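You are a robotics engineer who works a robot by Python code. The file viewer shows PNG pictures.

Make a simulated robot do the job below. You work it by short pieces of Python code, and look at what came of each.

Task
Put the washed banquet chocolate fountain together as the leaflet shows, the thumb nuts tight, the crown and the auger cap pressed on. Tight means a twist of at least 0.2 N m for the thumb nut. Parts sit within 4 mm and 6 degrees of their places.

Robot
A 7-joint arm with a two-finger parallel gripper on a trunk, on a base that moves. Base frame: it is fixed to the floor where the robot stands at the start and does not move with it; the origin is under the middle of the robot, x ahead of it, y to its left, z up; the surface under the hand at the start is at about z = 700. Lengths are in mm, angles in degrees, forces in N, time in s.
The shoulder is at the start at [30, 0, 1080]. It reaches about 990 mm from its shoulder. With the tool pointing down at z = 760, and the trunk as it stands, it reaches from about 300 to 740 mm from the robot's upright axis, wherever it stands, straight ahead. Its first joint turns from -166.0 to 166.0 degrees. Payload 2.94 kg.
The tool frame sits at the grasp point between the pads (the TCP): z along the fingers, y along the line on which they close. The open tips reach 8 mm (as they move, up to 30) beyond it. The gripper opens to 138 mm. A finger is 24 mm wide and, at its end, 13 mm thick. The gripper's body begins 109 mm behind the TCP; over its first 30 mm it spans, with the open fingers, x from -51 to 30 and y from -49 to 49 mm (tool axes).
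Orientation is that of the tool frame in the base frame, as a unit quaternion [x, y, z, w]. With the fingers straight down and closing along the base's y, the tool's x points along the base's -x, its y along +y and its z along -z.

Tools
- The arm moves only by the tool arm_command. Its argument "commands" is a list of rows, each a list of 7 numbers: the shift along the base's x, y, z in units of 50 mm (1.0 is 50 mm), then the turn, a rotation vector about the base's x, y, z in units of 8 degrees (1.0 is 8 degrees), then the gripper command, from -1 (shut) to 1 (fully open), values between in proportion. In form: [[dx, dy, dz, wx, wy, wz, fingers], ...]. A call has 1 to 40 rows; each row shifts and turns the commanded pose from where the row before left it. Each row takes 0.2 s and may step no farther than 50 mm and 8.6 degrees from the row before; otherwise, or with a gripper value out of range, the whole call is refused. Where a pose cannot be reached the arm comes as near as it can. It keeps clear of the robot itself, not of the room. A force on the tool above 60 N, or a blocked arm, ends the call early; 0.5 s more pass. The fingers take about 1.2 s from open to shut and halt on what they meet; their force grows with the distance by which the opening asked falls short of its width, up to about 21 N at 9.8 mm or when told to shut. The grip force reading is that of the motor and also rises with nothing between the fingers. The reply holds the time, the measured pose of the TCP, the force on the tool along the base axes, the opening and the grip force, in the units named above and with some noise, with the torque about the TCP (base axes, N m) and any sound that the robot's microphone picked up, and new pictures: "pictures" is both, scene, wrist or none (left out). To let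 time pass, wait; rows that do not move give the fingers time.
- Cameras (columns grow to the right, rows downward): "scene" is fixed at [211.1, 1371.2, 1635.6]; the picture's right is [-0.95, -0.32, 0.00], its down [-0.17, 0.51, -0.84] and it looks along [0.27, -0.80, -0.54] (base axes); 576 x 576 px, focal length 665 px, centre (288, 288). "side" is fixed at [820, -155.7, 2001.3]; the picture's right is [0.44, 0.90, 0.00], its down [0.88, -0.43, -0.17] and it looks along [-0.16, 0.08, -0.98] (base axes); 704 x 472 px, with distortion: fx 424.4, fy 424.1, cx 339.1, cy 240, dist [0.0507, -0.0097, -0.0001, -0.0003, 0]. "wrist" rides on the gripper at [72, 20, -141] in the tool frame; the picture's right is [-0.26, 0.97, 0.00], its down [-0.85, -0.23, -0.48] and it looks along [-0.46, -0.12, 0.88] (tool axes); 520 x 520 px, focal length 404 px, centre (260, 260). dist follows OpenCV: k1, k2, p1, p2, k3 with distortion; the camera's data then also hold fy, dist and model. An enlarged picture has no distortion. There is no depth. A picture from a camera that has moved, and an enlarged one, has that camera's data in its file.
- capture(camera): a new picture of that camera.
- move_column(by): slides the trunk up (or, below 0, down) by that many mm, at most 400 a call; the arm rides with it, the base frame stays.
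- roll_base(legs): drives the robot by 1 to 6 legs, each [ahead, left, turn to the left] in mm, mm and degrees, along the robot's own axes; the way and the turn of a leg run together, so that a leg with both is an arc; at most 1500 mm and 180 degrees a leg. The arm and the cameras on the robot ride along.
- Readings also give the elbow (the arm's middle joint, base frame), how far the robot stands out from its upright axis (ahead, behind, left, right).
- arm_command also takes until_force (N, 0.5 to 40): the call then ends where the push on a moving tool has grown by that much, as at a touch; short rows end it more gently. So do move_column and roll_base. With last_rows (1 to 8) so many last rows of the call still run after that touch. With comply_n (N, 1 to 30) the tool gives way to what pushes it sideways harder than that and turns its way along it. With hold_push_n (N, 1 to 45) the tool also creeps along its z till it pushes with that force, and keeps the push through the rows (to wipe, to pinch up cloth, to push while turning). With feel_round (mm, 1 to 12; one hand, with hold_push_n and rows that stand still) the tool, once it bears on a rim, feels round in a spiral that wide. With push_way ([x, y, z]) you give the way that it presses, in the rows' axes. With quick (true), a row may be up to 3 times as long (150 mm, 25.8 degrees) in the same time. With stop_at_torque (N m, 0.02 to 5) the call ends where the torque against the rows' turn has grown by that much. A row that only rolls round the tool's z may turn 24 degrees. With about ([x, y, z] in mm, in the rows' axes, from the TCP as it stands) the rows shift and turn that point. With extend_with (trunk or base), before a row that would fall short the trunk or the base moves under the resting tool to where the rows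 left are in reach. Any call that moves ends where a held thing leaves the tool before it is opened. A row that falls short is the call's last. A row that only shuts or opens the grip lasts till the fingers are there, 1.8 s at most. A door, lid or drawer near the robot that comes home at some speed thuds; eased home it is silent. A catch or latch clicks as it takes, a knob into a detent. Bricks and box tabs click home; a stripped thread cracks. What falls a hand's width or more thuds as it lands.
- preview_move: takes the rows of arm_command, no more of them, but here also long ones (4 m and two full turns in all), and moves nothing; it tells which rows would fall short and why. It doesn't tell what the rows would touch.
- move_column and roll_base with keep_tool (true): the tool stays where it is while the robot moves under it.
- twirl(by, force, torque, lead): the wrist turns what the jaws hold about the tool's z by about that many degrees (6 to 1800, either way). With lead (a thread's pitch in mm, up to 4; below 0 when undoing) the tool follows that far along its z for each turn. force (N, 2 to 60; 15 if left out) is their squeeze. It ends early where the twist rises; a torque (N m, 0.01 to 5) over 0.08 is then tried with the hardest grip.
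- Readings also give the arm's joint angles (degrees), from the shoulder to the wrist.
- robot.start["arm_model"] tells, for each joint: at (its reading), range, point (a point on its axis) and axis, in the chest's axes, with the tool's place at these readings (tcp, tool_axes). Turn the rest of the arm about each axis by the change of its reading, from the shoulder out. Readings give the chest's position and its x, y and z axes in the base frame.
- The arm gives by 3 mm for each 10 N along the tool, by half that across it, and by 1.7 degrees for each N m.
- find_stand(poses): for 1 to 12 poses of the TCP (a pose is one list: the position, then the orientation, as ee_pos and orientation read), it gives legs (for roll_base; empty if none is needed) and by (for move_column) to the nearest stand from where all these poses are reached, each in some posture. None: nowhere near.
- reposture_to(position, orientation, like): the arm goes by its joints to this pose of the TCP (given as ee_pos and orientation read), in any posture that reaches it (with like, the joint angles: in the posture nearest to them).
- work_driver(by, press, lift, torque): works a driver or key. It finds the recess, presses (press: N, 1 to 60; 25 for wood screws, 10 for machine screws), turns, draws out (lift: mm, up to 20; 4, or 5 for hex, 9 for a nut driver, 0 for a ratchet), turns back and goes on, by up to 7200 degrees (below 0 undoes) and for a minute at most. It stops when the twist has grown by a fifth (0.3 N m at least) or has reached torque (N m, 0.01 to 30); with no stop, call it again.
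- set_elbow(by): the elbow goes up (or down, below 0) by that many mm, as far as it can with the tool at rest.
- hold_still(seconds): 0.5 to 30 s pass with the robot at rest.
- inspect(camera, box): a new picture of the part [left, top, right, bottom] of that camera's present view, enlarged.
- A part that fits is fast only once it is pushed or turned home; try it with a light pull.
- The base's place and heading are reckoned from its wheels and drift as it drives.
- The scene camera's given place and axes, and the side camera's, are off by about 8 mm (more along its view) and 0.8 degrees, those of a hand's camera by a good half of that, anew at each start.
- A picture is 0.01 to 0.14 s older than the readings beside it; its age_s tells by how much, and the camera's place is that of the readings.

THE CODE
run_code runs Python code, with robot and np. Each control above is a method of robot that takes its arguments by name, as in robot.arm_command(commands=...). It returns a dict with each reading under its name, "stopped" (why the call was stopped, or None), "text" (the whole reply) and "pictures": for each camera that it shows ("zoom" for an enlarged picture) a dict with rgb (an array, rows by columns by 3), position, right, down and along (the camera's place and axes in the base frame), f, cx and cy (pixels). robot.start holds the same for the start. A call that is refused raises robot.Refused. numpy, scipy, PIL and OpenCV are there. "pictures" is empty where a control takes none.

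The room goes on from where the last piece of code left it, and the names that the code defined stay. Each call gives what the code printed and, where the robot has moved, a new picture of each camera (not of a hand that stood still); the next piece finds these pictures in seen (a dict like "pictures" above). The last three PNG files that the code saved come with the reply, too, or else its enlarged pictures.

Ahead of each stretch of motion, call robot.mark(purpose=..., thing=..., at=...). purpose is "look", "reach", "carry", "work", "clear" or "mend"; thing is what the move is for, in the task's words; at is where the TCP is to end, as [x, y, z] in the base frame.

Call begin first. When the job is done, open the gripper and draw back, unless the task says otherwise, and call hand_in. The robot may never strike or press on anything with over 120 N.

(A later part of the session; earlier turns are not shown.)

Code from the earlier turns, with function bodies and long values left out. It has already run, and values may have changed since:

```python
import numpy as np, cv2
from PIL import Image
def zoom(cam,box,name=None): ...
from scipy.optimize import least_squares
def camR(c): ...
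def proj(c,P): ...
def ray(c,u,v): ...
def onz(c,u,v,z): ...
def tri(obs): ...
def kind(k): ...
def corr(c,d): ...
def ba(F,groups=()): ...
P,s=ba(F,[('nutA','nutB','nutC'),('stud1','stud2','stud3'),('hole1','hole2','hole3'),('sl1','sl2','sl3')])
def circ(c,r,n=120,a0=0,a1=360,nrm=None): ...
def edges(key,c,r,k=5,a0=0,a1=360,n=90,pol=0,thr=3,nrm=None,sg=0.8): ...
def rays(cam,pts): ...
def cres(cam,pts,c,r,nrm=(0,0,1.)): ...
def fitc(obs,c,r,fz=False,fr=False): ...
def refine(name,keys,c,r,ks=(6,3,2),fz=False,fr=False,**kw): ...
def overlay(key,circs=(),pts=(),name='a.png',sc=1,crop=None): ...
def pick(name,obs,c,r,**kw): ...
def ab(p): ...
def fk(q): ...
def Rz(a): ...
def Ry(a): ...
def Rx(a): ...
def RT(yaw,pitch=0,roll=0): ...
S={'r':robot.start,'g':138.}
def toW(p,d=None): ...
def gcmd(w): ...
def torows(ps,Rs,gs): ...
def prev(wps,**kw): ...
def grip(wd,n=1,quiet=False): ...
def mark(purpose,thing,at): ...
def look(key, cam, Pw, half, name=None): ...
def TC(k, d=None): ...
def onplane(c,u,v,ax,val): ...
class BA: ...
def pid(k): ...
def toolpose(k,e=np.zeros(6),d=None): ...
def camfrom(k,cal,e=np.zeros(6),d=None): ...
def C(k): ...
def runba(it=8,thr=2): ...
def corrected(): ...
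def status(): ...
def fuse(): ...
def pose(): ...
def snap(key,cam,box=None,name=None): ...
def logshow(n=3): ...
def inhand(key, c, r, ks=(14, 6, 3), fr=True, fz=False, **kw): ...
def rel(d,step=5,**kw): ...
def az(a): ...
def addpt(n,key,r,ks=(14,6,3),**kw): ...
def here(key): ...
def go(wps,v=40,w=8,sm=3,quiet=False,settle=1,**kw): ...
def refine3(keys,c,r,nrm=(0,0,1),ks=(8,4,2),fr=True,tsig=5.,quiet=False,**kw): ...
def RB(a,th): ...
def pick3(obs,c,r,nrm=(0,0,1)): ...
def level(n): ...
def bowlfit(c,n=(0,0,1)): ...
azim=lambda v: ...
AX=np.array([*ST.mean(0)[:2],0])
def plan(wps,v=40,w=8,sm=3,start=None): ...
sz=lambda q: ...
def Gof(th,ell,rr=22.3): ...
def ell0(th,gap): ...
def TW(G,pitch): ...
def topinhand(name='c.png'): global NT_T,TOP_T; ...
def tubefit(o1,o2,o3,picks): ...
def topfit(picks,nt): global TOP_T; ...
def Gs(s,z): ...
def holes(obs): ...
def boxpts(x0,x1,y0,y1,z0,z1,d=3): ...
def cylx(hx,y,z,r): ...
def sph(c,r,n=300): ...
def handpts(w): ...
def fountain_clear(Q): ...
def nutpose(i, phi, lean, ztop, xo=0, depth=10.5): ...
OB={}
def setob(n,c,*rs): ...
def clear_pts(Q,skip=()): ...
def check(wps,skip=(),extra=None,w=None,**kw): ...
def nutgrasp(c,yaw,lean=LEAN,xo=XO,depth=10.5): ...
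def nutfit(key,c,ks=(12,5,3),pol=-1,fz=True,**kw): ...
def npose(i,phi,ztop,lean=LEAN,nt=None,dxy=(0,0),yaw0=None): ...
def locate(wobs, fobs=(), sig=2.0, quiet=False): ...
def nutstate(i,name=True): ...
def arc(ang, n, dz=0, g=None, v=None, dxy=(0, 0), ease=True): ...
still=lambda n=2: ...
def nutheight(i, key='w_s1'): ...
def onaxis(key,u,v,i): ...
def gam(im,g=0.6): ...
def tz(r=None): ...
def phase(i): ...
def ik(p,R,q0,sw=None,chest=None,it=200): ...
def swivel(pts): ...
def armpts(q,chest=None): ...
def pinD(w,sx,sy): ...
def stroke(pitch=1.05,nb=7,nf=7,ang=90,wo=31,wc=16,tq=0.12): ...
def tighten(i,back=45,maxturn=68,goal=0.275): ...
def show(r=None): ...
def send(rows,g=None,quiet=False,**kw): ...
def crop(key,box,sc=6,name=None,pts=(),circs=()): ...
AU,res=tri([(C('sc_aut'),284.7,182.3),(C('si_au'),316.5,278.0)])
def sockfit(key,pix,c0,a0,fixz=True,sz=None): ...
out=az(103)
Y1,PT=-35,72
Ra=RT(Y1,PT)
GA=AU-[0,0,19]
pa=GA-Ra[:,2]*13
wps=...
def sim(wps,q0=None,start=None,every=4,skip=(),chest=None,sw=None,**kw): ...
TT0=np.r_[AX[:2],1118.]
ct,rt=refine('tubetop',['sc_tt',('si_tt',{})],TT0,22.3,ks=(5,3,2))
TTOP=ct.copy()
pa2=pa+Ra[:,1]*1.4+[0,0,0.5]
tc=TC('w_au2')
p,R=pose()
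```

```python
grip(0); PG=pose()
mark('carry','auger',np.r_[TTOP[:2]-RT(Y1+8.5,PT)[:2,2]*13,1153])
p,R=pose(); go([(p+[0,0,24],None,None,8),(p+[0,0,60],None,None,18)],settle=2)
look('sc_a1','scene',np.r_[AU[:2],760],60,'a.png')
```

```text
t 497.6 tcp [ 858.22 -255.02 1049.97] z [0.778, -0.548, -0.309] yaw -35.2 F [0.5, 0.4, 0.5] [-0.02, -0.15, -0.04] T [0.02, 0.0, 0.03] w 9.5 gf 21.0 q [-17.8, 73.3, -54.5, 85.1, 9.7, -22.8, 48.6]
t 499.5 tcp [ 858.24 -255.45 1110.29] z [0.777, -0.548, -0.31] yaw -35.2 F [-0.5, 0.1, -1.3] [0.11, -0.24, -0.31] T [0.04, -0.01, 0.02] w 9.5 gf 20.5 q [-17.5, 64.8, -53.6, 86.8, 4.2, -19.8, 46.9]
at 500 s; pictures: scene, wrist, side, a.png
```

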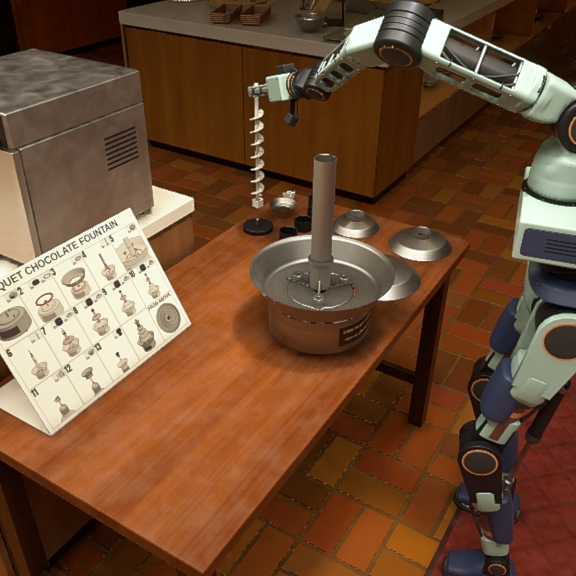

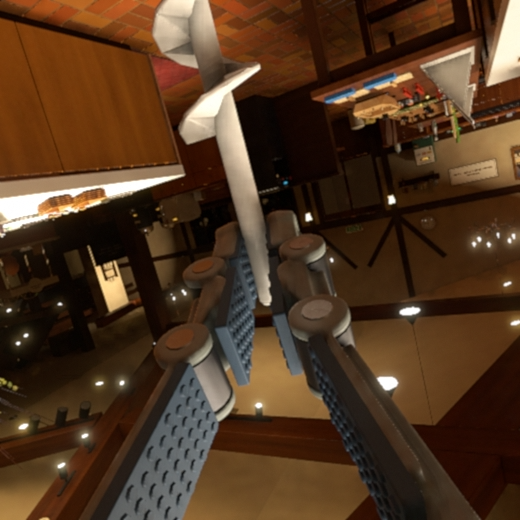

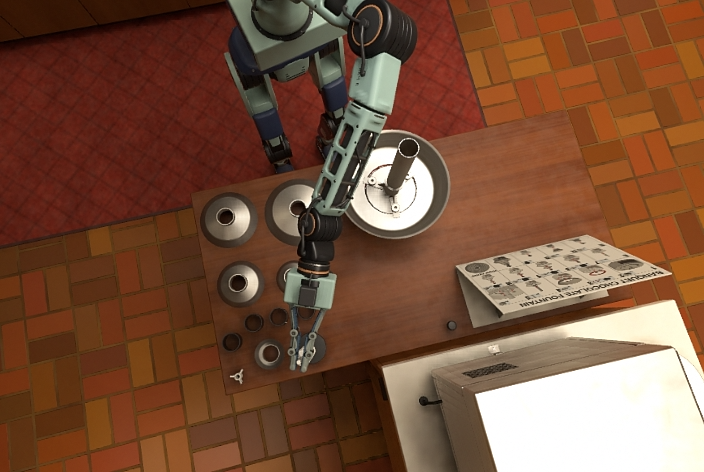

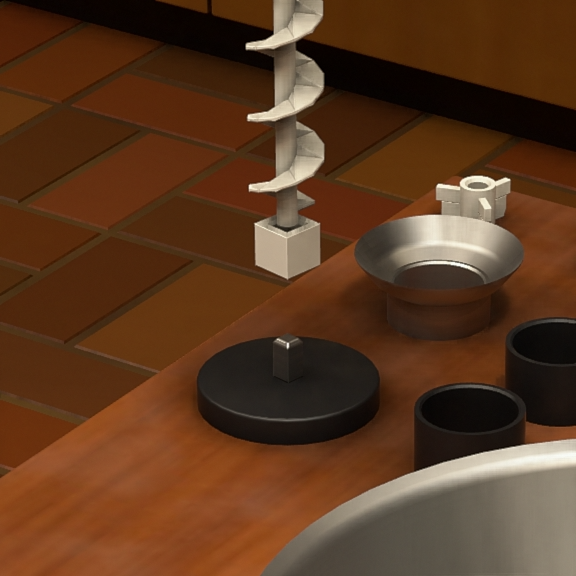

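```python
OB['auger']=[OB['auger'][2],(AU[0],AU[1],8,700,733)]; OB['stand']=OB.pop('auger')
Rb=RT(Y1+8.5,PT); GT=PG[1].T@(np.r_[AU[:2],712.1]-PG[0]); GT_=np.array([0,0,13.])+PG[1].T@np.array([0,0,-333.8]); print(GT,GT_)
pb=TTOP+[0,0,14]-Rb@GT_; print(pb)
held=np.array([GT_+PG[1].T@(19*az(a)+[0,0,h]) for a in range(0,360,30) for h in range(0,290,20)])
wps=[([830,-215,1270],None,None,30),([700,-40,1450],RT(Y1+4,PT),None,30),(pb+[35,-45,8],Rb,None,26),(pb,Rb,None,14)]
check(wps,extra=held,w=10,sm=4); q,st=sim(wps,every=3,sm=4)
q2,_=sim([(pb-[0,0,320],None)],q0=q,start=st,every=2)
```

```text
[317.59  -1.76 115.93] [317.48  -0.6  116.09]
[ 547.76  155.12 1470.22]
30 rows [(14.4, 'tube', 'held', 29), (47.3, 'stand', 'held', 0), (74.5, 'crown', 'held', 0), (79.5, 'table', 'held', 0)] | every row is in reach
0 [ 857. -254. 1117.] q [-18.  64. -54.  87.   4. -19.  47.] e 0.0 dq 1 sw 47 elbow [ 429.  120. 1363.] wrist [ 646. -105. 1202.] table 99
3 [ 846. -238. 1181.] q [-21.  55. -55.  91.   0. -15.  45.] e 0.0 dq 4 sw 42 elbow [ 401.  128. 1413.] wrist [ 634.  -89. 1265.] table 99
6 [ 827. -212. 1261.] q [-27.  45. -58.  94.  -4.  -9.  42.] e 0.0 dq 3 sw 38 elbow [ 354.  138. 1467.] wrist [ 615.  -63. 1345.] table 99
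9 [ 792. -163. 1323.] q [-41.  36. -67.  99.  -5.  -4.  40.] e 0.0 dq 6 sw 36 elbow [ 294.  165. 1506.] wrist [ 577.  -19. 1407.] table 99
12 [ 751. -109. 1379.] q [-60.  31. -83. 104.  -6.   3.  39.] e 0.0 dq 7 sw 36 elbow [ 227.  191. 1530.] wrist [ 533.   31. 1463.] table 99
15 [ 710.  -54. 1433.] q [ -82.   29. -100.  105.   -7.   12.   38.] e 0.0 dq 7 sw 37 elbow [ 162.  208. 1540.] wrist [ 489.   81. 1517.] table 99
18 [ 665.    4. 1458.] q [-100.   33. -113.  108.   -6.   18.   38.] e 0.0 dq 6 sw 42 elbow [ 102.  229. 1534.] wrist [ 441.  132. 1542.] table 99
21 [ 619.   64. 1470.] q [-114.   38. -121.  111.   -4.   24.   38.] e 0.0 dq 4 sw 50 elbow [  46.  247. 1517.] wrist [ 390.  185. 1554.] table 99
24 [ 578.  116. 1476.] q [-122.   44. -125.  112.   -2.   30.   39.] e 0.0 dq 2 sw 58 elbow [   3.  259. 1496.] wrist [ 347.  232. 1560.] table 99
27 [ 554.  147. 1472.] q [-125.   48. -125.  112.   -1.   34.   41.] e 0.0 dq 1 sw 64 elbow [ -20.  269. 1478.] wrist [ 323.  262. 1556.] table 99
29 [ 548.  155. 1470.] q [-126.   49. -125.  112.   -1.   35.   42.] e 0.0 dq 0 sw 65 elbow [ -26.  271. 1473.] wrist [ 316.  271. 1554.] table 99
0 [ 548.  155. 1457.] q [-126.   50. -124.  114.   -0.   34.   42.] e 0.0 dq 2 sw 66 elbow [ -28.  274. 1469.] wrist [ 316.  271. 1541.] table 99
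2 [ 548.  155. 1390.] q [-125.   55. -119.  123.    2.   26.   46.] e 0.0 dq 5 sw 67 elbow [ -34.  293. 1446.] wrist [ 316.  271. 1474.] table 99
4 [ 548.  155. 1310.] q [-122.   60. -110.  131.    6.   18.   52.] e 0.0 dq 5 sw 68 elbow [ -31.  319. 1415.] wrist [ 316.  271. 1394.] table 99
6 [ 548.  155. 1230.] q [-119.   65.  -98.  137.   12.   10.   58.] e 0.0 dq 6 sw 70 elbow [ -21.  346. 1377.] wrist [ 316.  271. 1314.] table 99
8 [ 548.  155. 1164.] q [-115.   71.  -87.  139.   17.    5.   64.] e 0.0 dq 4 sw 72 elbow [ -10.  367. 1338.] wrist [ 316.  271. 1248.] table 99
9 [ 548.  155. 1150.] q [-114.   73.  -85.  139.   18.    4.   65.] e 0.0 dq 2 sw 72 elbow [  -7.  371. 1329.] wrist [ 316.  271. 1234.] table 99
at 500 s; pictures: scene, wrist, side
```

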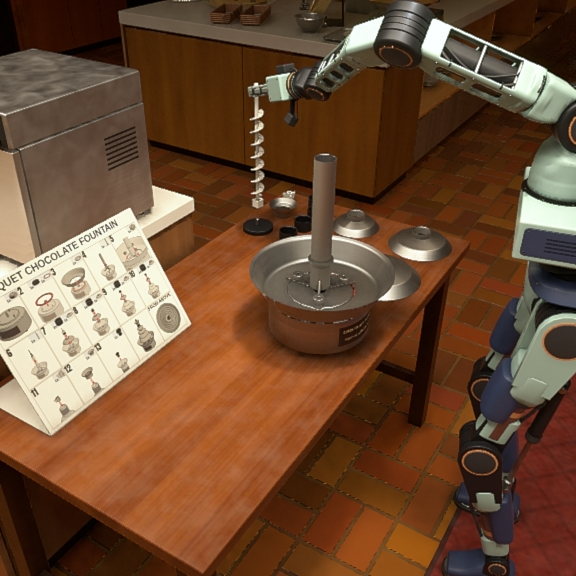

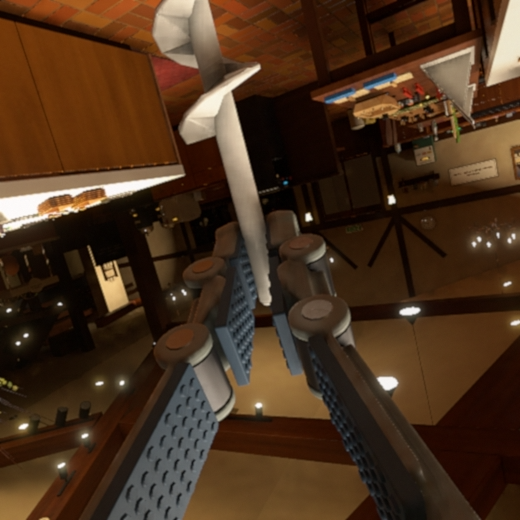

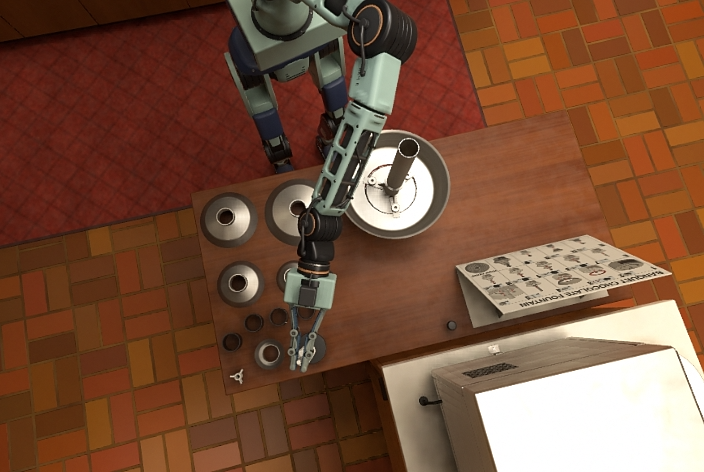

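```python
r=go(wps,sm=4,settle=2)
look('sc_a2','scene',TTOP+[0,0,25],50,'a.png'); look('si_a2','side',TTOP+[0,0,25],50,'b.png')
```

```text
t 507.3 tcp [ 548.04  155.73 1470.23] z [0.853, -0.423, -0.305] yaw -26.4 F [-1.0, 0.4, -1.4] [-0.01, -0.21, -0.21] T [0.02, 0.05, -0.05] w 9.5 gf 20.7 q [-65.1, -12.6, -14.9, 112.3, 102.6, -75.1, -83.9]
at 507 s; pictures: scene, wrist, side, a.png, b.png
```

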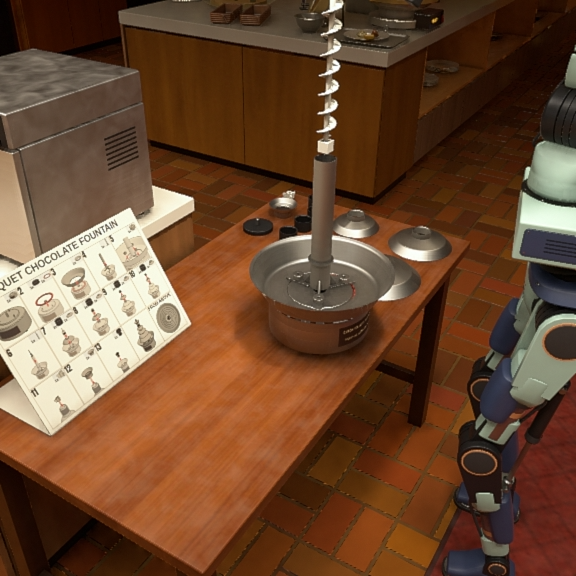

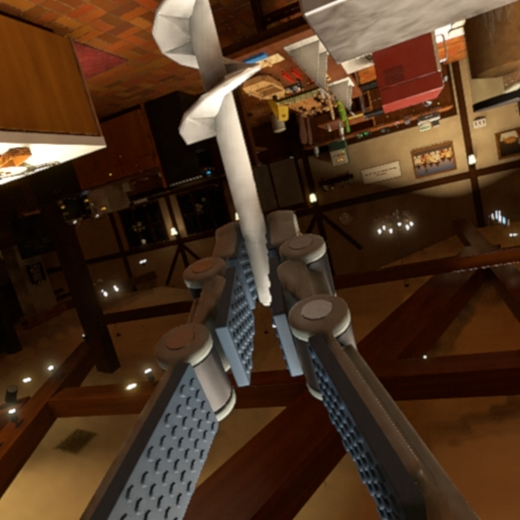

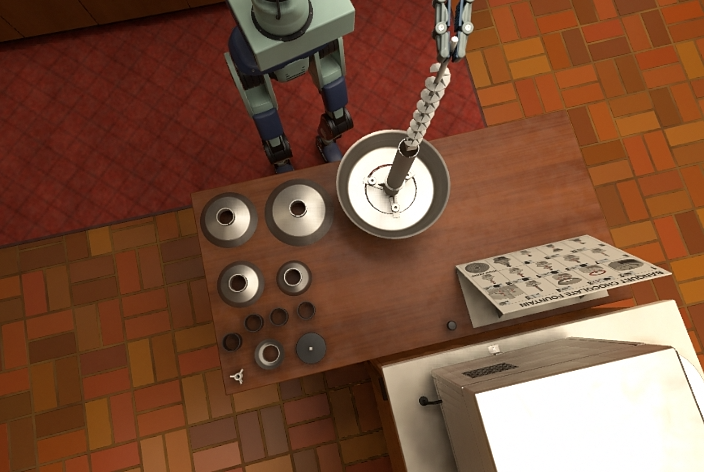

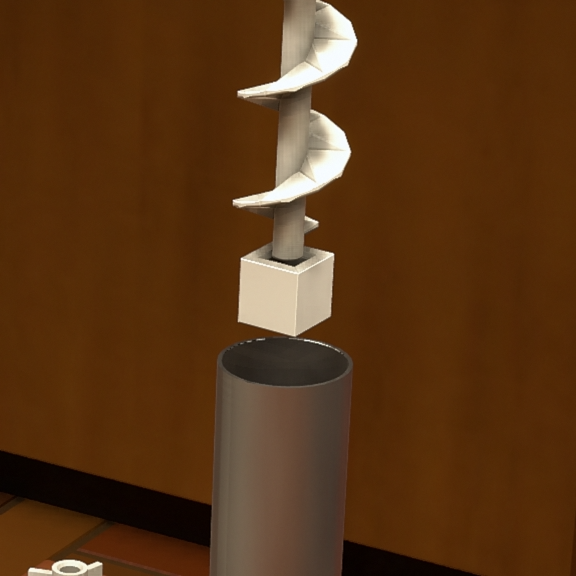

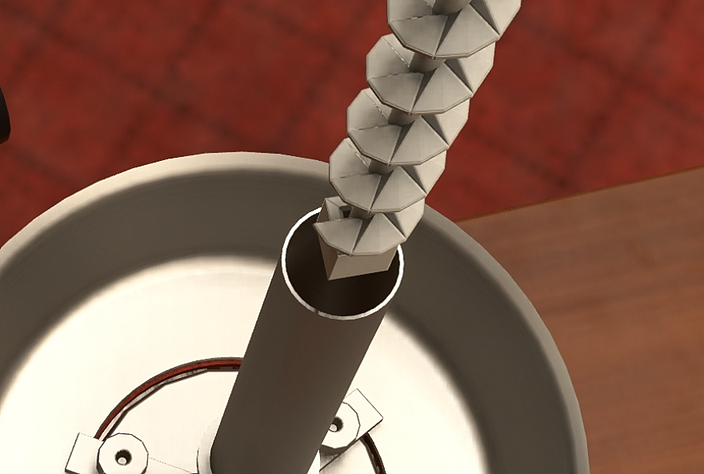

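```python
p,R=pose(); b0=p+R@GT_; print(b0)
cor=[b0+15.77*az(29+90*k)+[0,0,h] for k in range(4) for h in (0,21.6)]
crop('sc_a2',(225,235,345,345),6,'a.png',pts=cor); crop('si_a2',(300,180,420,290),6,'b.png',pts=cor)
p,R=pose(); prev([(p-[0,0,320],None)],v=15)
```

```text
[ 560.17  149.59 1132.46]
24 rows: every row is in reach
at 507 s; pictures: scene, wrist, side, a.png, b.png
```

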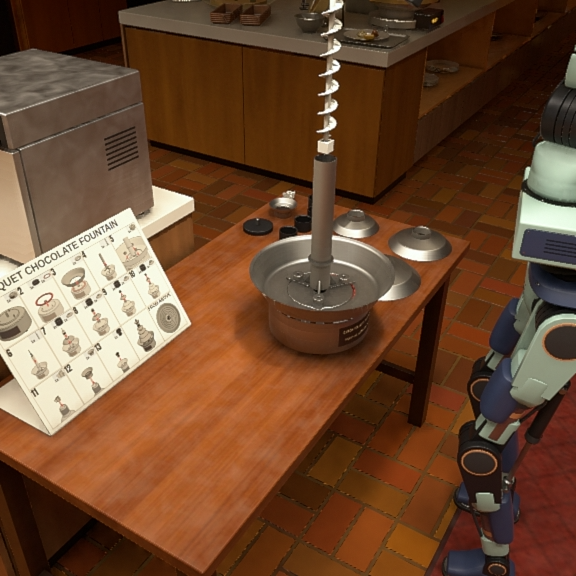

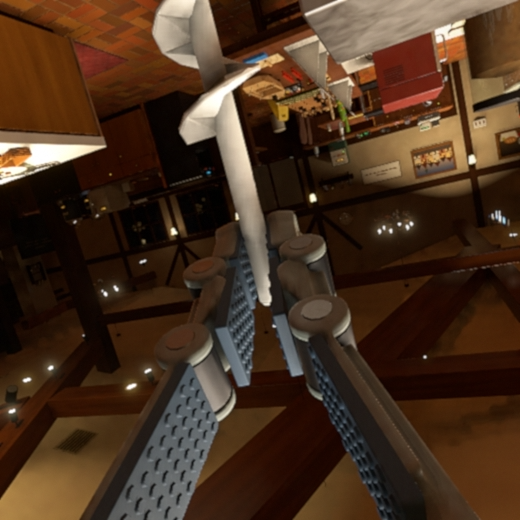

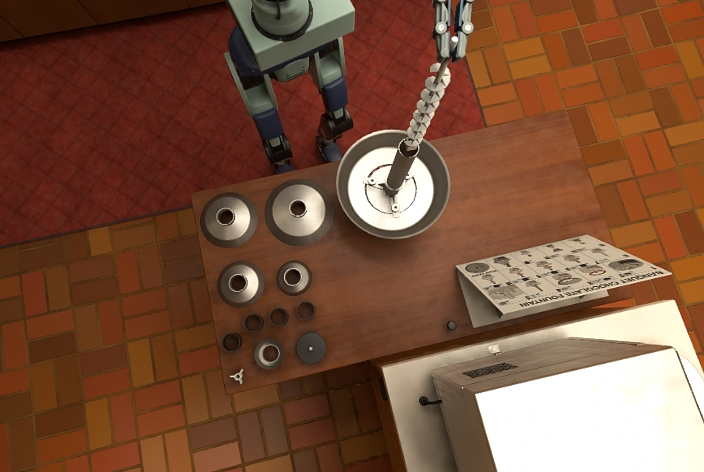

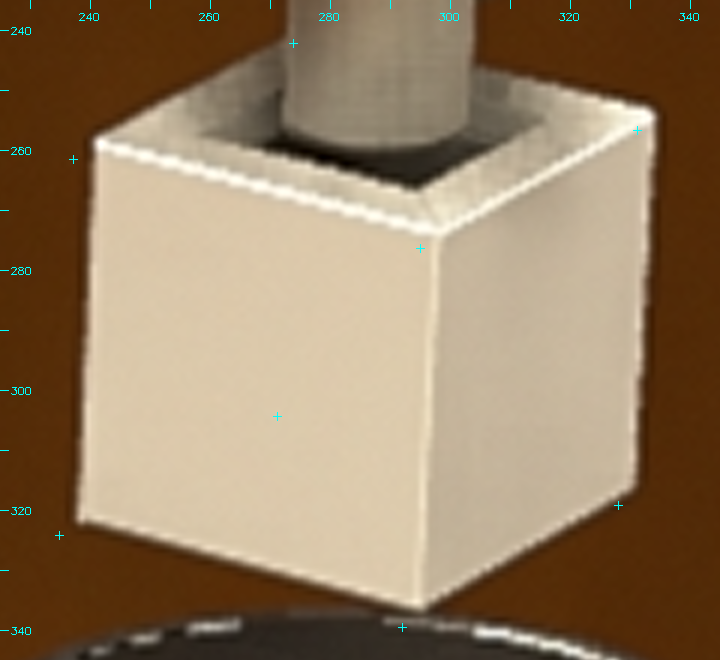

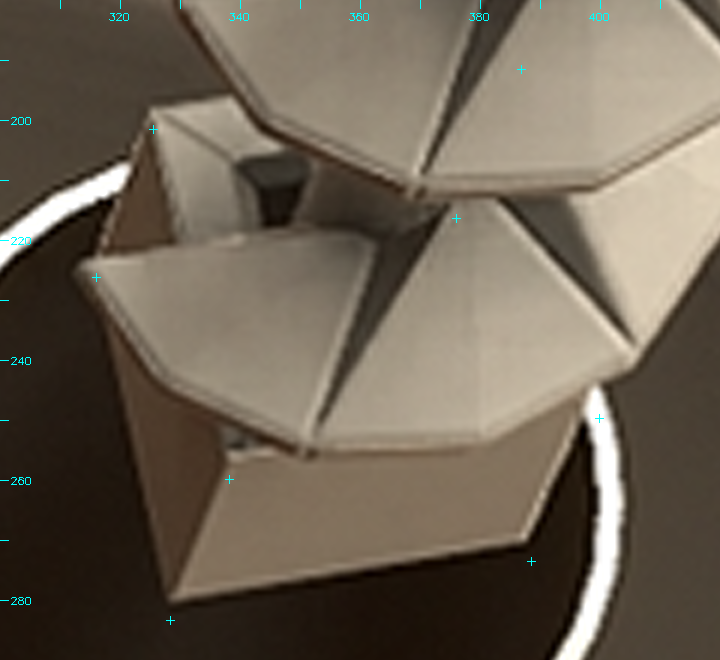

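```python
ob=[('sc_a2',29,21.6,225+94/6,235+139/6),('sc_a2',119,21.6,225+438/6,235+233/6),('sc_a2',209,21.6,225+655/6,235+112/6),('sc_a2',29,0,225+77/6,235+521/6),('sc_a2',119,0,225+422/6,235+611/6),('sc_a2',209,0,225+636/6,235+488/6),
    ('si_a2',-61,0,300+170/6,180+601/6),('si_a2',29,0,300+527/6,180+540/6),('si_a2',209,21.6,300+152/6,180+108/6),('si_a2',-61,21.6,300+228/6,180+459/6)]
def f(x): return np.concatenate([proj(C(k),x[:3]+15.77*az(a+x[3])+[0,0,h])[0]-[u,v] for k,a,h,u,v in ob])
s=least_squares(f,np.r_[b0,0]); print(s.x,np.round(s.fun,1))
ct2,rt2=refine('tt2',[('si_a2',dict(a0=-150,a1=40))],TTOP,21.04,ks=(3,2),fz=True,fr=True,pol=1)
ct3,rt3=refine('tt3',['sc_a2',('si_a2',dict(a0=-150,a1=40))],TTOP,21.04,ks=(3,2),pol=0)
print(TTOP)
```

```text
[ 559.2   149.67 1133.6     0.19] [-0.5  0.6  0.1 -0.3 -0.   0.1 -0.  -0.2 -0.1 -0.1 -0.1  0.  -0.3 -0.2  0.4 -0.2 -0.4 -0.  -0.2 -0.1]
tt2 [ 558.63  148.99 1118.41] r 21.04 med 0.07 [90]
tt3 [ 558.6   148.99 1118.4 ] r 21.04 med 0.14 [87, 90]
[ 558.5   149.1  1118.41]
at 507 s; pictures: none, as the robot has not moved
```

```python
TTOP=np.array([558.55,149.05,1118.4]); p,R=pose(); BZ=1133.6-p[2]   # socket bottom = tcp z + BZ
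r=go([(p+[-0.7,-0.7,-12],None,None,8),(p+[-0.9,-0.7,-150],None,None,10)],sm=1,settle=0,until_force=5)
print('socket bottom z',pose()[0][2]+BZ)
look('sc_a3','scene',TTOP+[0,0,15],50,'a.png'); look('si_a3','side',TTOP+[0,0,15],50,'b.png')
```

```text
t 513.7 tcp [ 546.58  153.96 1320.06] z [0.853, -0.424, -0.305] yaw -26.5 F [-0.4, -0.2, -2.1]  T [-0.02, -0.03, -0.02] w 9.0 gf 20.8 q [-61.9, -4.6, -14.3, 131.1, 94.6, -67.7, -56.9]
socket bottom z 983.4263818729285
at 514 s; pictures: scene, wrist, side, a.png, b.png
```

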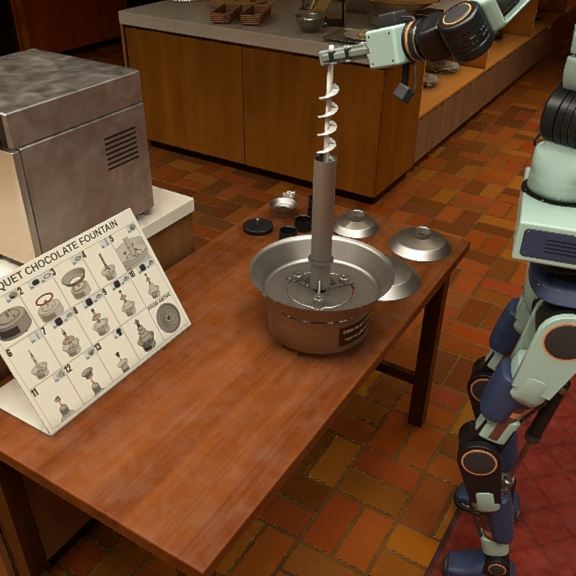

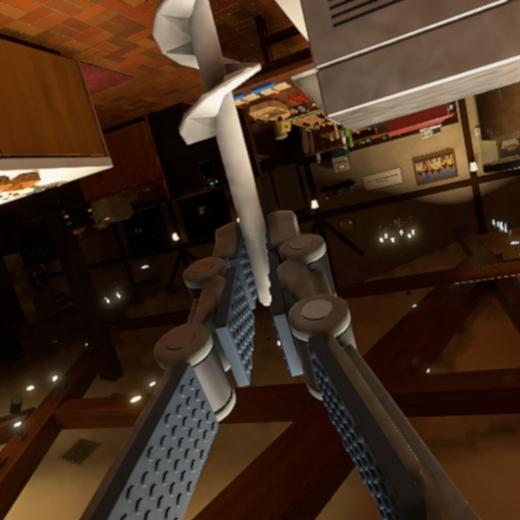

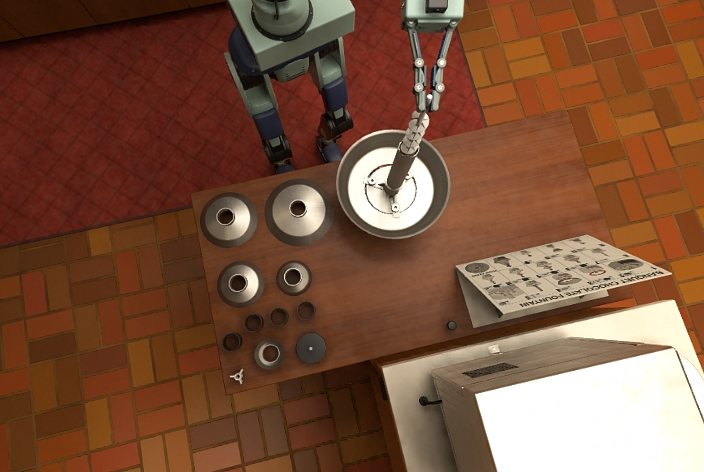

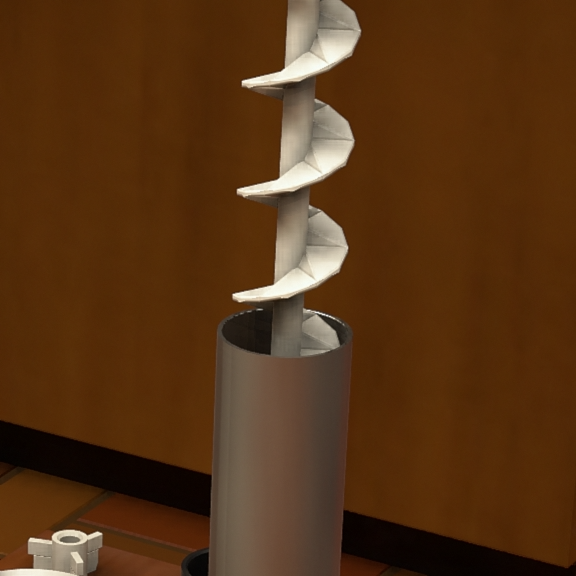

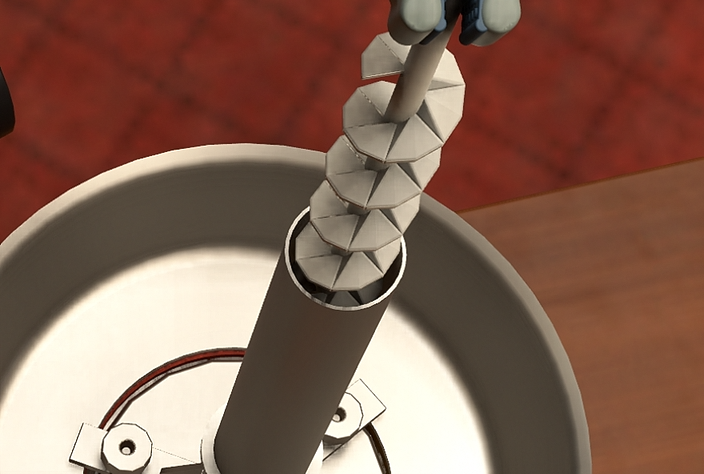

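```python
p,R=pose()
r=go([(p+[0,0,-143],None,None,10),(p+[0,0,-176],None,None,3)],sm=1,settle=0,until_force=5)
print('socket bottom z',pose()[0][2]+BZ)
look('sc_a4','scene',TTOP+[0,0,25],50,'a.png'); look('sc_a5','scene',np.r_[AX[:2],830],60,'b.png')
```

```text
>> ["stopped in row 26: the force on the tool changed by as much as was asked; the commanded pose now lies on the row's line, as far along as the tool got"]
t 522.7 tcp [ 547.02  154.33 1151.62] z [0.855, -0.421, -0.304] yaw -26.3 F [0.4, 0.0, 1.3]  T [-0.02, 0.0, -0.02] w 9.0 gf 20.6 q [-76.5, 22.5, -32.0, 140.1, 83.5, -56.6, -19.4]
socket bottom z 814.9865701825063
at 523 s; pictures: scene, wrist, side, a.png, b.png
```

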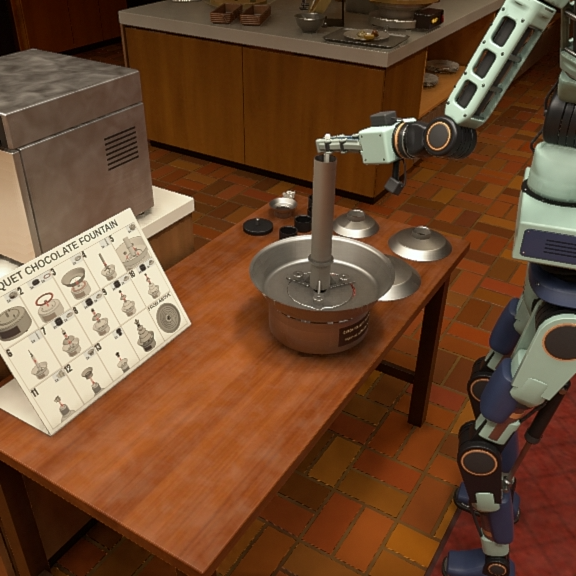

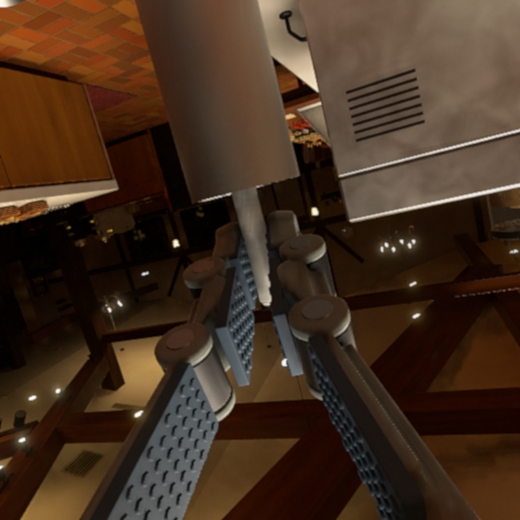

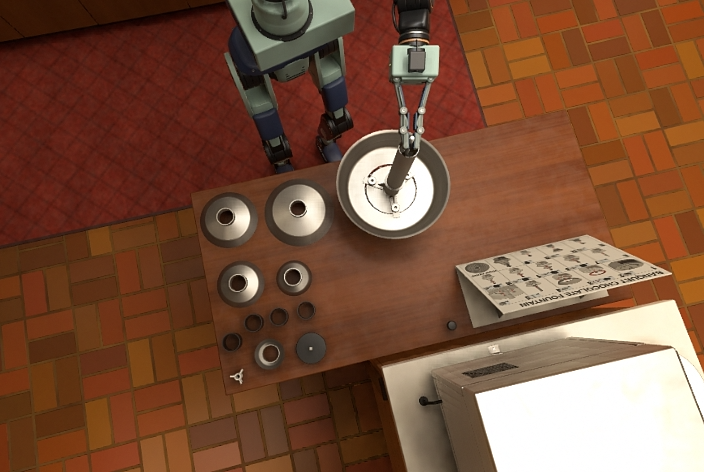

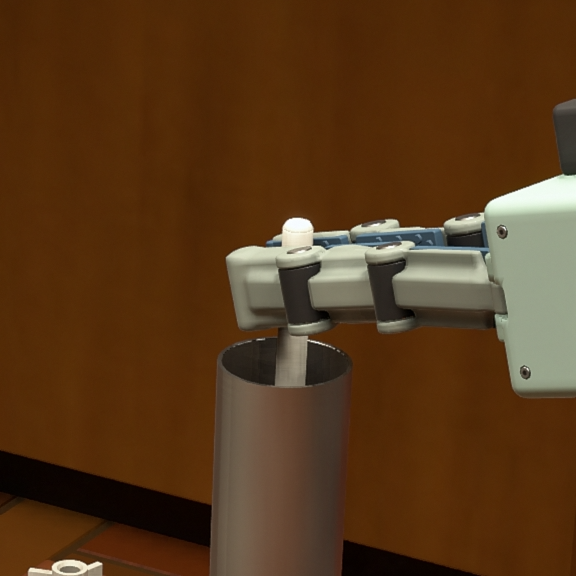

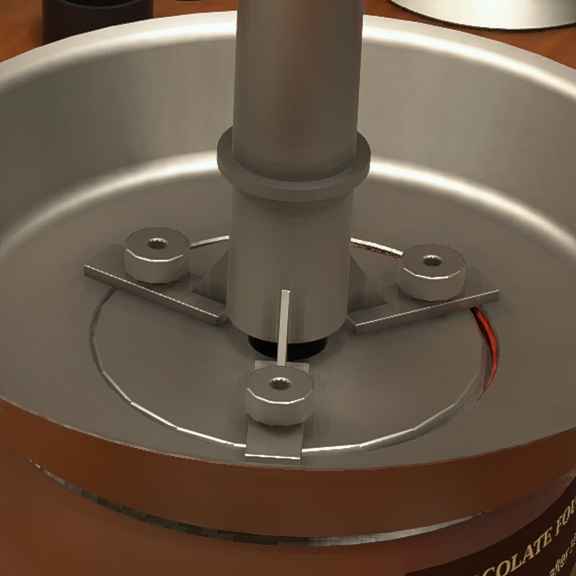

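```python
TI={'t1':np.array([473.6,-119,749.]),'t2':np.array([400.8,-328,745.]),'t3':np.array([603,-375.5,745.]),'t4':np.array([657,-221.8,738.])}
ims=[]
for n,c in TI.items():
    look('si_'+n,'side',c,40); look('sc_'+n,'scene',c,40)
    ims.append(np.hstack([cv2.resize(overlay('si_'+n,[],[c],None,2,(252,136,452,336)),(400,400)),cv2.resize(overlay('sc_'+n,[],[c],None,2,(188,188,388,388)),(400,400))]))
Image.fromarray(np.vstack(ims[:2])).save('a.png'); Image.fromarray(np.vstack(ims[2:])).save('b.png')
```

```text
at 523 s; pictures: a.png, b.png
```

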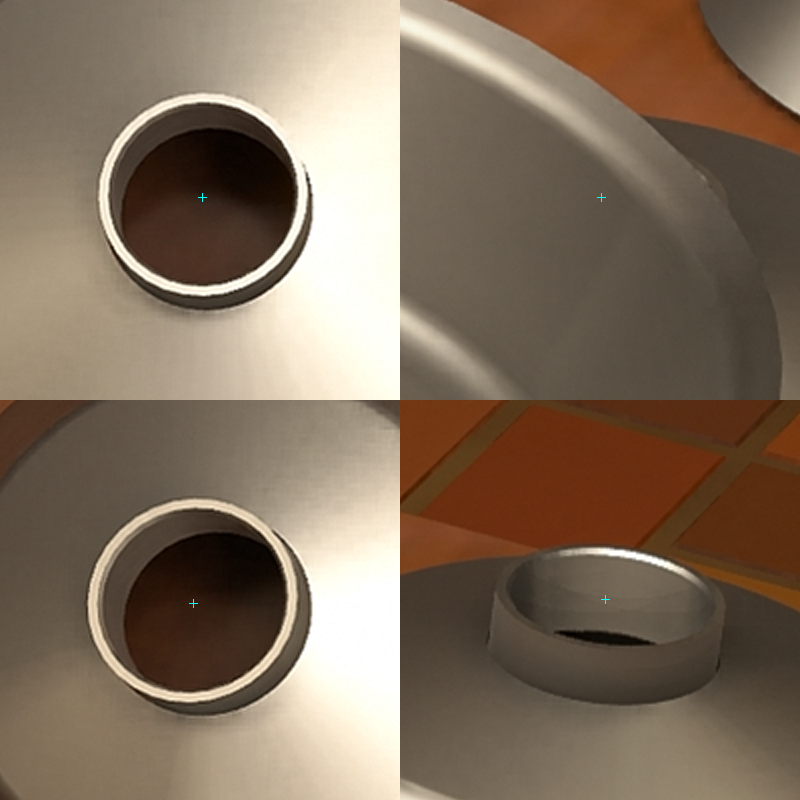

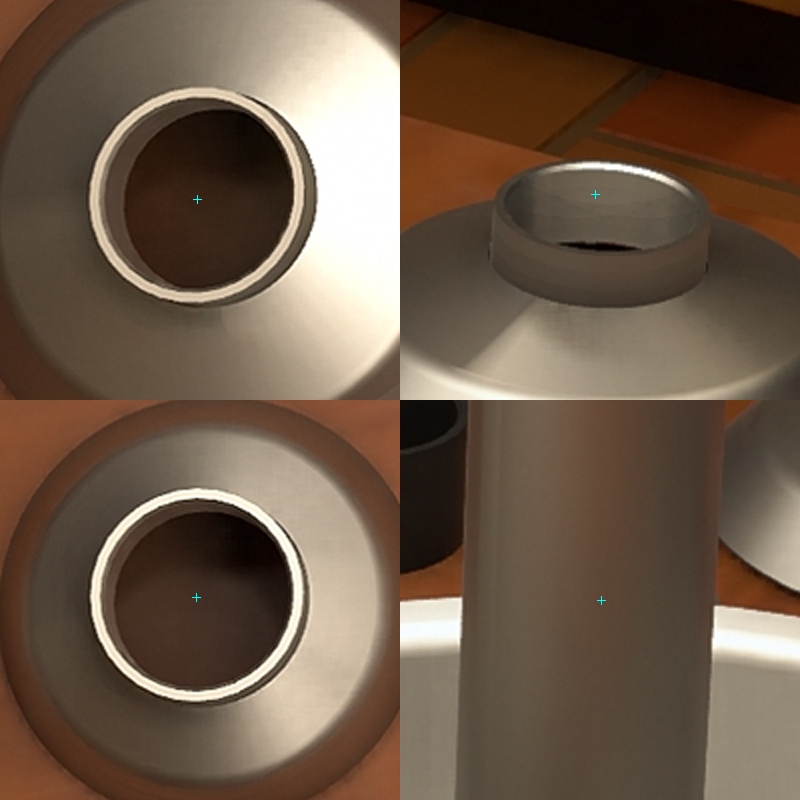

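```python
res={}
for n in ('t2','t3'):
    c,r=refine(n+'o',[('si_'+n,dict(pol=-1)),('sc_'+n,dict(a0=200,a1=380))],TI[n]-[0,0,1.5],26.7,ks=(5,3,2)); res[n]=(c,r)
for n in ('t1','t4'):
    c,r=refine(n+'o',[('si_'+n,dict(pol=-1))],TI[n]-[0,0,1.5],26.7,ks=(5,3,2),fz=True); res[n]=(c,r)
ims=[]
for n,(c,r) in res.items():
    cs=[(c,r),(c-[0,0,15],r),(c-[0,0,25],23),(c-[0,0,1.5],23)]
    ims.append(np.hstack([overlay('si_'+n,cs,[c],None,3,(282,166,422,306)),overlay('sc_'+n,cs,[c],None,3,(218,218,358,358))]))
Image.fromarray(np.vstack(ims[:2])).save('a.png'); Image.fromarray(np.vstack(ims[2:])).save('b.png')
```

```text
t2o [ 399.89 -327.88  744.74] r 26.52 med 0.12 [90, 65]
t3o [ 601.15 -375.81  740.8 ] r 26.53 med 0.14 [90, 81]
t1o [ 472.56 -118.37  747.5 ] r 26.54 med 0.08 [84]
t4o [ 656.05 -221.55  736.5 ] r 26.54 med 0.10 [90]
at 523 s; pictures: a.png, b.png
```

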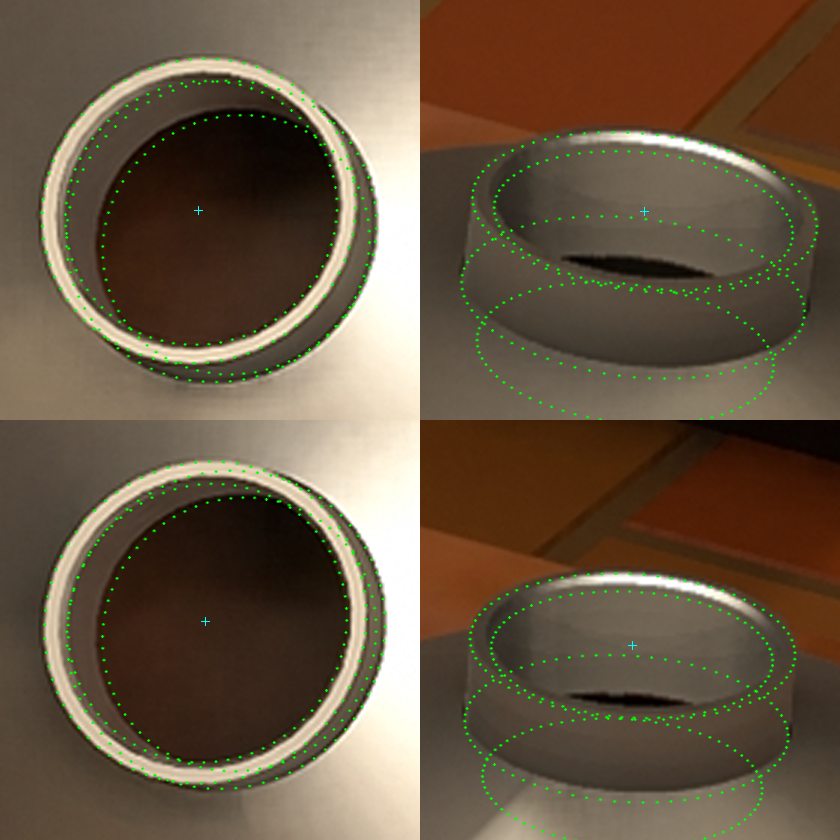

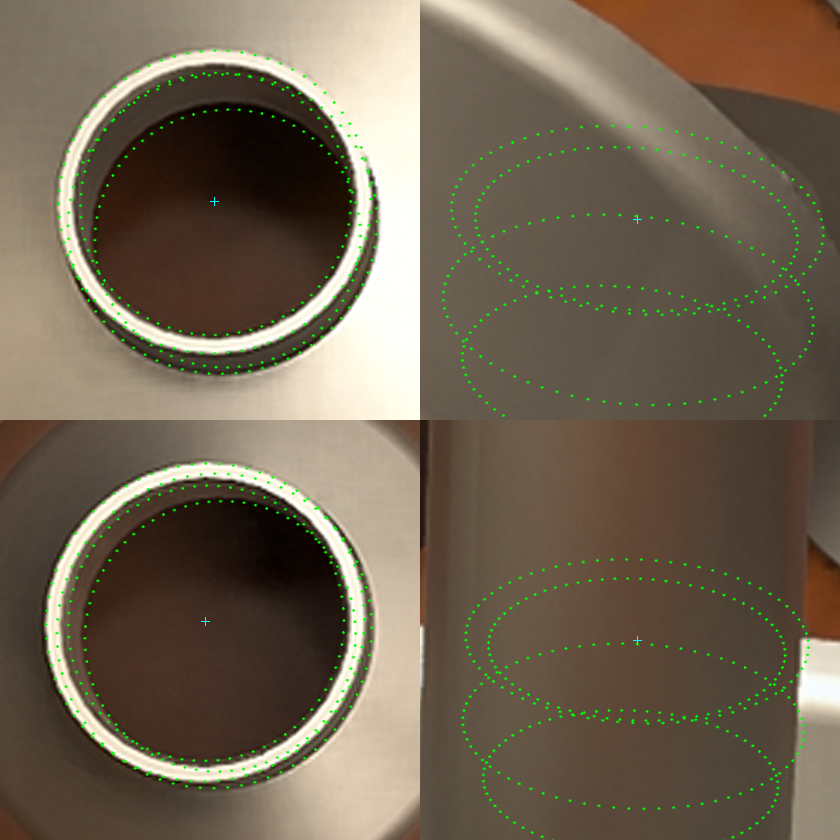

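```python
for n in ('t2','t3'):
    c=res[n][0]; a=azim(c-C('si_'+n)['position']); b=azim(c-C('sc_'+n)['position'])
    e1=edges('si_'+n,c-[0,0,20],23.3,k=3,a0=a-60,a1=a+60,pol=1); e2=edges('sc_'+n,c-[0,0,20],23.3,k=3,a0=b-22,a1=b+22,pol=1,n=30); e3=edges('si_'+n,c-[0,0,1],23.6,k=2,a0=a+120,a1=a+240,pol=1)
    f=lambda x:np.r_[cres(C('si_'+n),e1,c-[0,0,x[0]],x[1],None),cres(C('sc_'+n),e2,c-[0,0,x[0]],x[1],None)]
    s=least_squares(f,[20,23.3],loss='cauchy'); s3=least_squares(lambda x:cres(C('si_'+n),e3,c,x[0],None),[23.5]); print(n,'depth, r',s.x,np.median(abs(s.fun)),'top inner',s3.x)
for n,z in (('t1',748.7),('t4',736.8)):
    c,r=refine(n+'o',[('si_'+n,dict(pol=-1))],np.r_[res[n][0][:2],z],26.53,ks=(3,2),fz=True); res[n]=(c,r)
TI={n:res[n][0] for n in ('t1','t2','t3','t4')}
c,r=refine('tubeo',[('si_tt',dict(pol=-1))],TTOP,22.3,ks=(2,2),fz=True); c,r=refine('tubei',[('si_tt',dict(pol=1))],TTOP,21,ks=(2,2),fz=True)
look('si_sl','side',np.array([770,-350,731.]),170,'a.png'); look('sc_sl','scene',np.array([770,-350,731.]),60,'b.png')
```

```text
Traceback (most recent call last):
  File "code126", line 5, in <module>
    s=least_squares(f,[20,23.3],loss='cauchy'); s3=least_squares(lambda x:cres(C('si_'+n),e3,c,x[0],None),[23.5]); print(n,'depth, r',s.x,np.median(abs(s.fun)),'top inner',s3.x)
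  File "code126", line 4, in <lambda>
    f=lambda x:np.r_[cres(C('si_'+n),e1,c-[0,0,x[0]],x[1],None),cres(C('sc_'+n),e2,c-[0,0,x[0]],x[1],None)]
                     ~~~~^^^^^^^^^^^^^^^^^^^^^^^^^^^^^^^^^^^^^^
  File "code11", line 33, in cres
    e=rad(pts); gx=rad(pts+[.5,0])-e; gy=rad(pts+[0,.5])-e
  File "code11", line 31, in rad
    d=rays(cam,p); t=((c-cam['position'])@nrm)/(d@nrm); Q=cam['position']+d*t[:,None]
                      ~~~~~~~~~~~~~~~~~~~^~~~
ValueError: matmul: Input operand 1 does not have enough dimensions (has 0, gufunc core with signature (n?,k),(k,m?)->(n?,m?) requires 1)
at 523 s; pictures: none, as the robot has not moved
```

```python
UZ=np.array([0,0,1.])
for n in ('t2','t3'):
    c=res[n][0]; a=azim(c-C('si_'+n)['position']); b=azim(c-C('sc_'+n)['position'])
    e1=edges('si_'+n,c-[0,0,20],23.3,k=3,a0=a-60,a1=a+60,pol=1); e2=edges('sc_'+n,c-[0,0,20],23.3,k=3,a0=b-22,a1=b+22,pol=1,n=30); e3=edges('si_'+n,c-[0,0,1],23.6,k=2,a0=a+120,a1=a+240,pol=1)
    f=lambda x:np.r_[cres(C('si_'+n),e1,c-[0,0,x[0]],x[1],UZ),cres(C('sc_'+n),e2,c-[0,0,x[0]],x[1],UZ)]
    s=least_squares(f,[20,23.3],loss='cauchy'); s3=least_squares(lambda x:cres(C('si_'+n),e3,c,x[0],UZ),[23.5]); print(n,'depth, r',s.x,np.median(abs(s.fun)),'top inner',s3.x)
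for n,z in (('t1',748.7),('t4',736.8)):
    c,r=refine(n+'o',[('si_'+n,dict(pol=-1))],np.r_[res[n][0][:2],z],26.53,ks=(3,2),fz=True); res[n]=(c,r)
TI={n:res[n][0] for n in ('t1','t2','t3','t4')}
c,r=refine('tubeo',[('si_tt',dict(pol=-1))],TTOP,22.3,ks=(2,2),fz=True); c,r=refine('tubei',[('si_tt',dict(pol=1))],TTOP,21,ks=(2,2),fz=True)
look('si_sl','side',np.array([770,-350,731.]),170,'a.png'); look('sc_sl','scene',np.array([770,-350,731.]),60,'b.png')
```

```text
t2 depth, r [20.1  22.86] 0.09725163138405474 top inner [24.05]
t3 depth, r [20.26 23.  ] 0.09051925470205299 top inner [24.02]
t1o [ 472.89 -118.4   748.7 ] r 26.51 med 0.08 [84]
t4o [ 656.09 -221.54  736.8 ] r 26.54 med 0.10 [90]
tubeo [ 558.46  149.1  1118.4 ] r 22.51 med 0.08 [90]
tubei [ 558.47  149.1  1118.4 ] r 21.08 med 0.06 [90]
at 523 s; pictures: a.png, b.png
```

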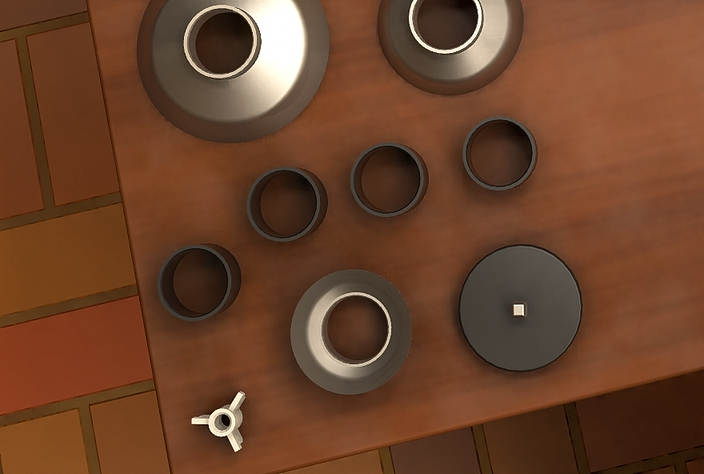

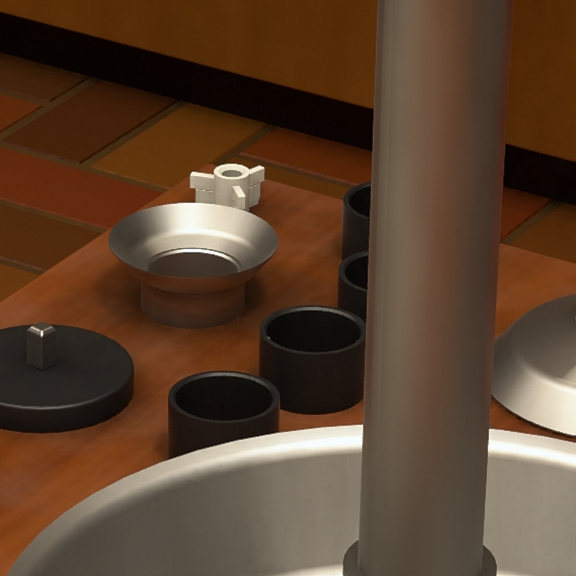

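```python
RIM={'t1':110,'t2':90.5,'t3':72,'t4':55}
for n in TI: setob(n,TI[n],(26.5,700,TI[n][2]),(RIM[n]*.6,700,TI[n][2]-18),(RIM[n],700,712))
setob('auger',TTOP,(5,1118,1168))
for nm,key in (('sl1',0),('sl2',0),('sl3',0),('sl4',0)):
    look('si_'+nm,'side',P[nm],40); c,r=refine(nm+'i',[('si_'+nm,dict(pol=1))],np.r_[P[nm][:2],731],23.8,ks=(4,2,2),fz=True)
CORN=np.array([12,0,28.3])
def ringpose(top,yaw,pitch=45,dep=11):
    R=RT(yaw,pitch); return np.array(top)-[0,0,dep]-R@CORN,R
YW=-35
pg,Rg=ringpose(TI['t1'],YW); p,R=pose(); print(pg)
wps=[(p-R[:,2]*22+[0,0,45],None,40,25),([590,20,1170],RT(-32,56),60),([560,-110,960],Rg,72),(pg-Rg[:,2]*30+[0,0,45],Rg,72,35)]
S['g']=32; check(wps); q,st=sim(wps,every=2); S['g']=0
```

```text
sl1i [ 761.95 -228.37  731.  ] r 24.16 med 0.05 [90]
sl2i [ 743.3 -309.1  731. ] r 24.13 med 0.06 [90]
sl3i [ 726.58 -383.2   731.  ] r 24.15 med 0.08 [90]
sl4i [ 749.22 -462.81  731.  ] r 24.15 med 0.08 [90]
[ 463.45 -111.79  766.2 ]
20 rows [(9.1, 'auger', 'tip', 2), (21.4, 'tube', 'tip', 0), (42.9, 'bowl', 'link', 18), (60.1, 't1', 'tip', 19)] | every row is in reach
0 [ 544.  156. 1159.] q [-77.  21. -32. 140.  84. -57. -21.] e 0.0 dq 2 sw 11 elbow [ 157.  193. 1548.] wrist [ 312.  270. 1242.] table 99
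2 [ 536.  154. 1189.] q [-79.  14. -32. 140.  88. -59. -29.] e 0.0 dq 4 sw 7 elbow [ 145.  151. 1566.] wrist [ 305.  269. 1276.] table 99
4 [ 553.  105. 1190.] q [-73.   8. -37. 141.  85. -52. -36.] e 0.0 dq 5 sw 5 elbow [ 146.  111. 1576.] wrist [ 335.  223. 1302.] table 99
6 [ 580.   39. 1169.] q [-64.   8. -44. 139.  82. -39. -41.] e 0.0 dq 7 sw 5 elbow [ 157.   99. 1577.] wrist [ 382.  158. 1313.] table 99
8 [ 583.  -11. 1120.] q [-54.  15. -45. 140.  68. -28. -28.] e 0.0 dq 10 sw 10 elbow [ 191.  121. 1565.] wrist [ 399.  107. 1282.] table 99
10 [ 574.  -51. 1055.] q [-35.  23. -34. 142.  42. -28.  -3.] e 0.0 dq 12 sw 13 elbow [ 252.  125. 1543.] wrist [ 400.   64. 1230.] table 99
12 [564. -91. 990.] q [-19.  33. -25. 141.  24. -33.  12.] e 0.0 dq 8 sw 13 elbow [ 318.  101. 1509.] wrist [ 401.   21. 1177.] table 99
14 [ 536. -108.  933.] q [-11.  42. -20. 142.  17. -42.  19.] e 0.0 dq 5 sw 14 elbow [ 368.   83. 1467.] wrist [ 378.    3. 1125.] table 99
16 [ 491. -104.  883.] q [ -9.  54. -16. 146.  16. -56.  25.] e 0.0 dq 7 sw 15 elbow [ 412.   82. 1409.] wrist [ 333.    7. 1075.] table 99
18 [ 454. -100.  841.] q [ -7.  65. -13. 146.  17. -68.  29.] e 0.0 dq 5 sw 16 elbow [ 443.   79. 1345.] wrist [ 296.   10. 1033.] table 99
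19 [ 446. -100.  832.] q [ -7.  67. -12. 146.  17. -70.  29.] e 0.0 dq 2 sw 17 elbow [ 448.   79. 1331.] wrist [ 289.   11. 1025.] table 99
at 523 s; pictures: scene, wrist, side, 1006_zoom.png, 1008_zoom.png, 1010_zoom.png
```

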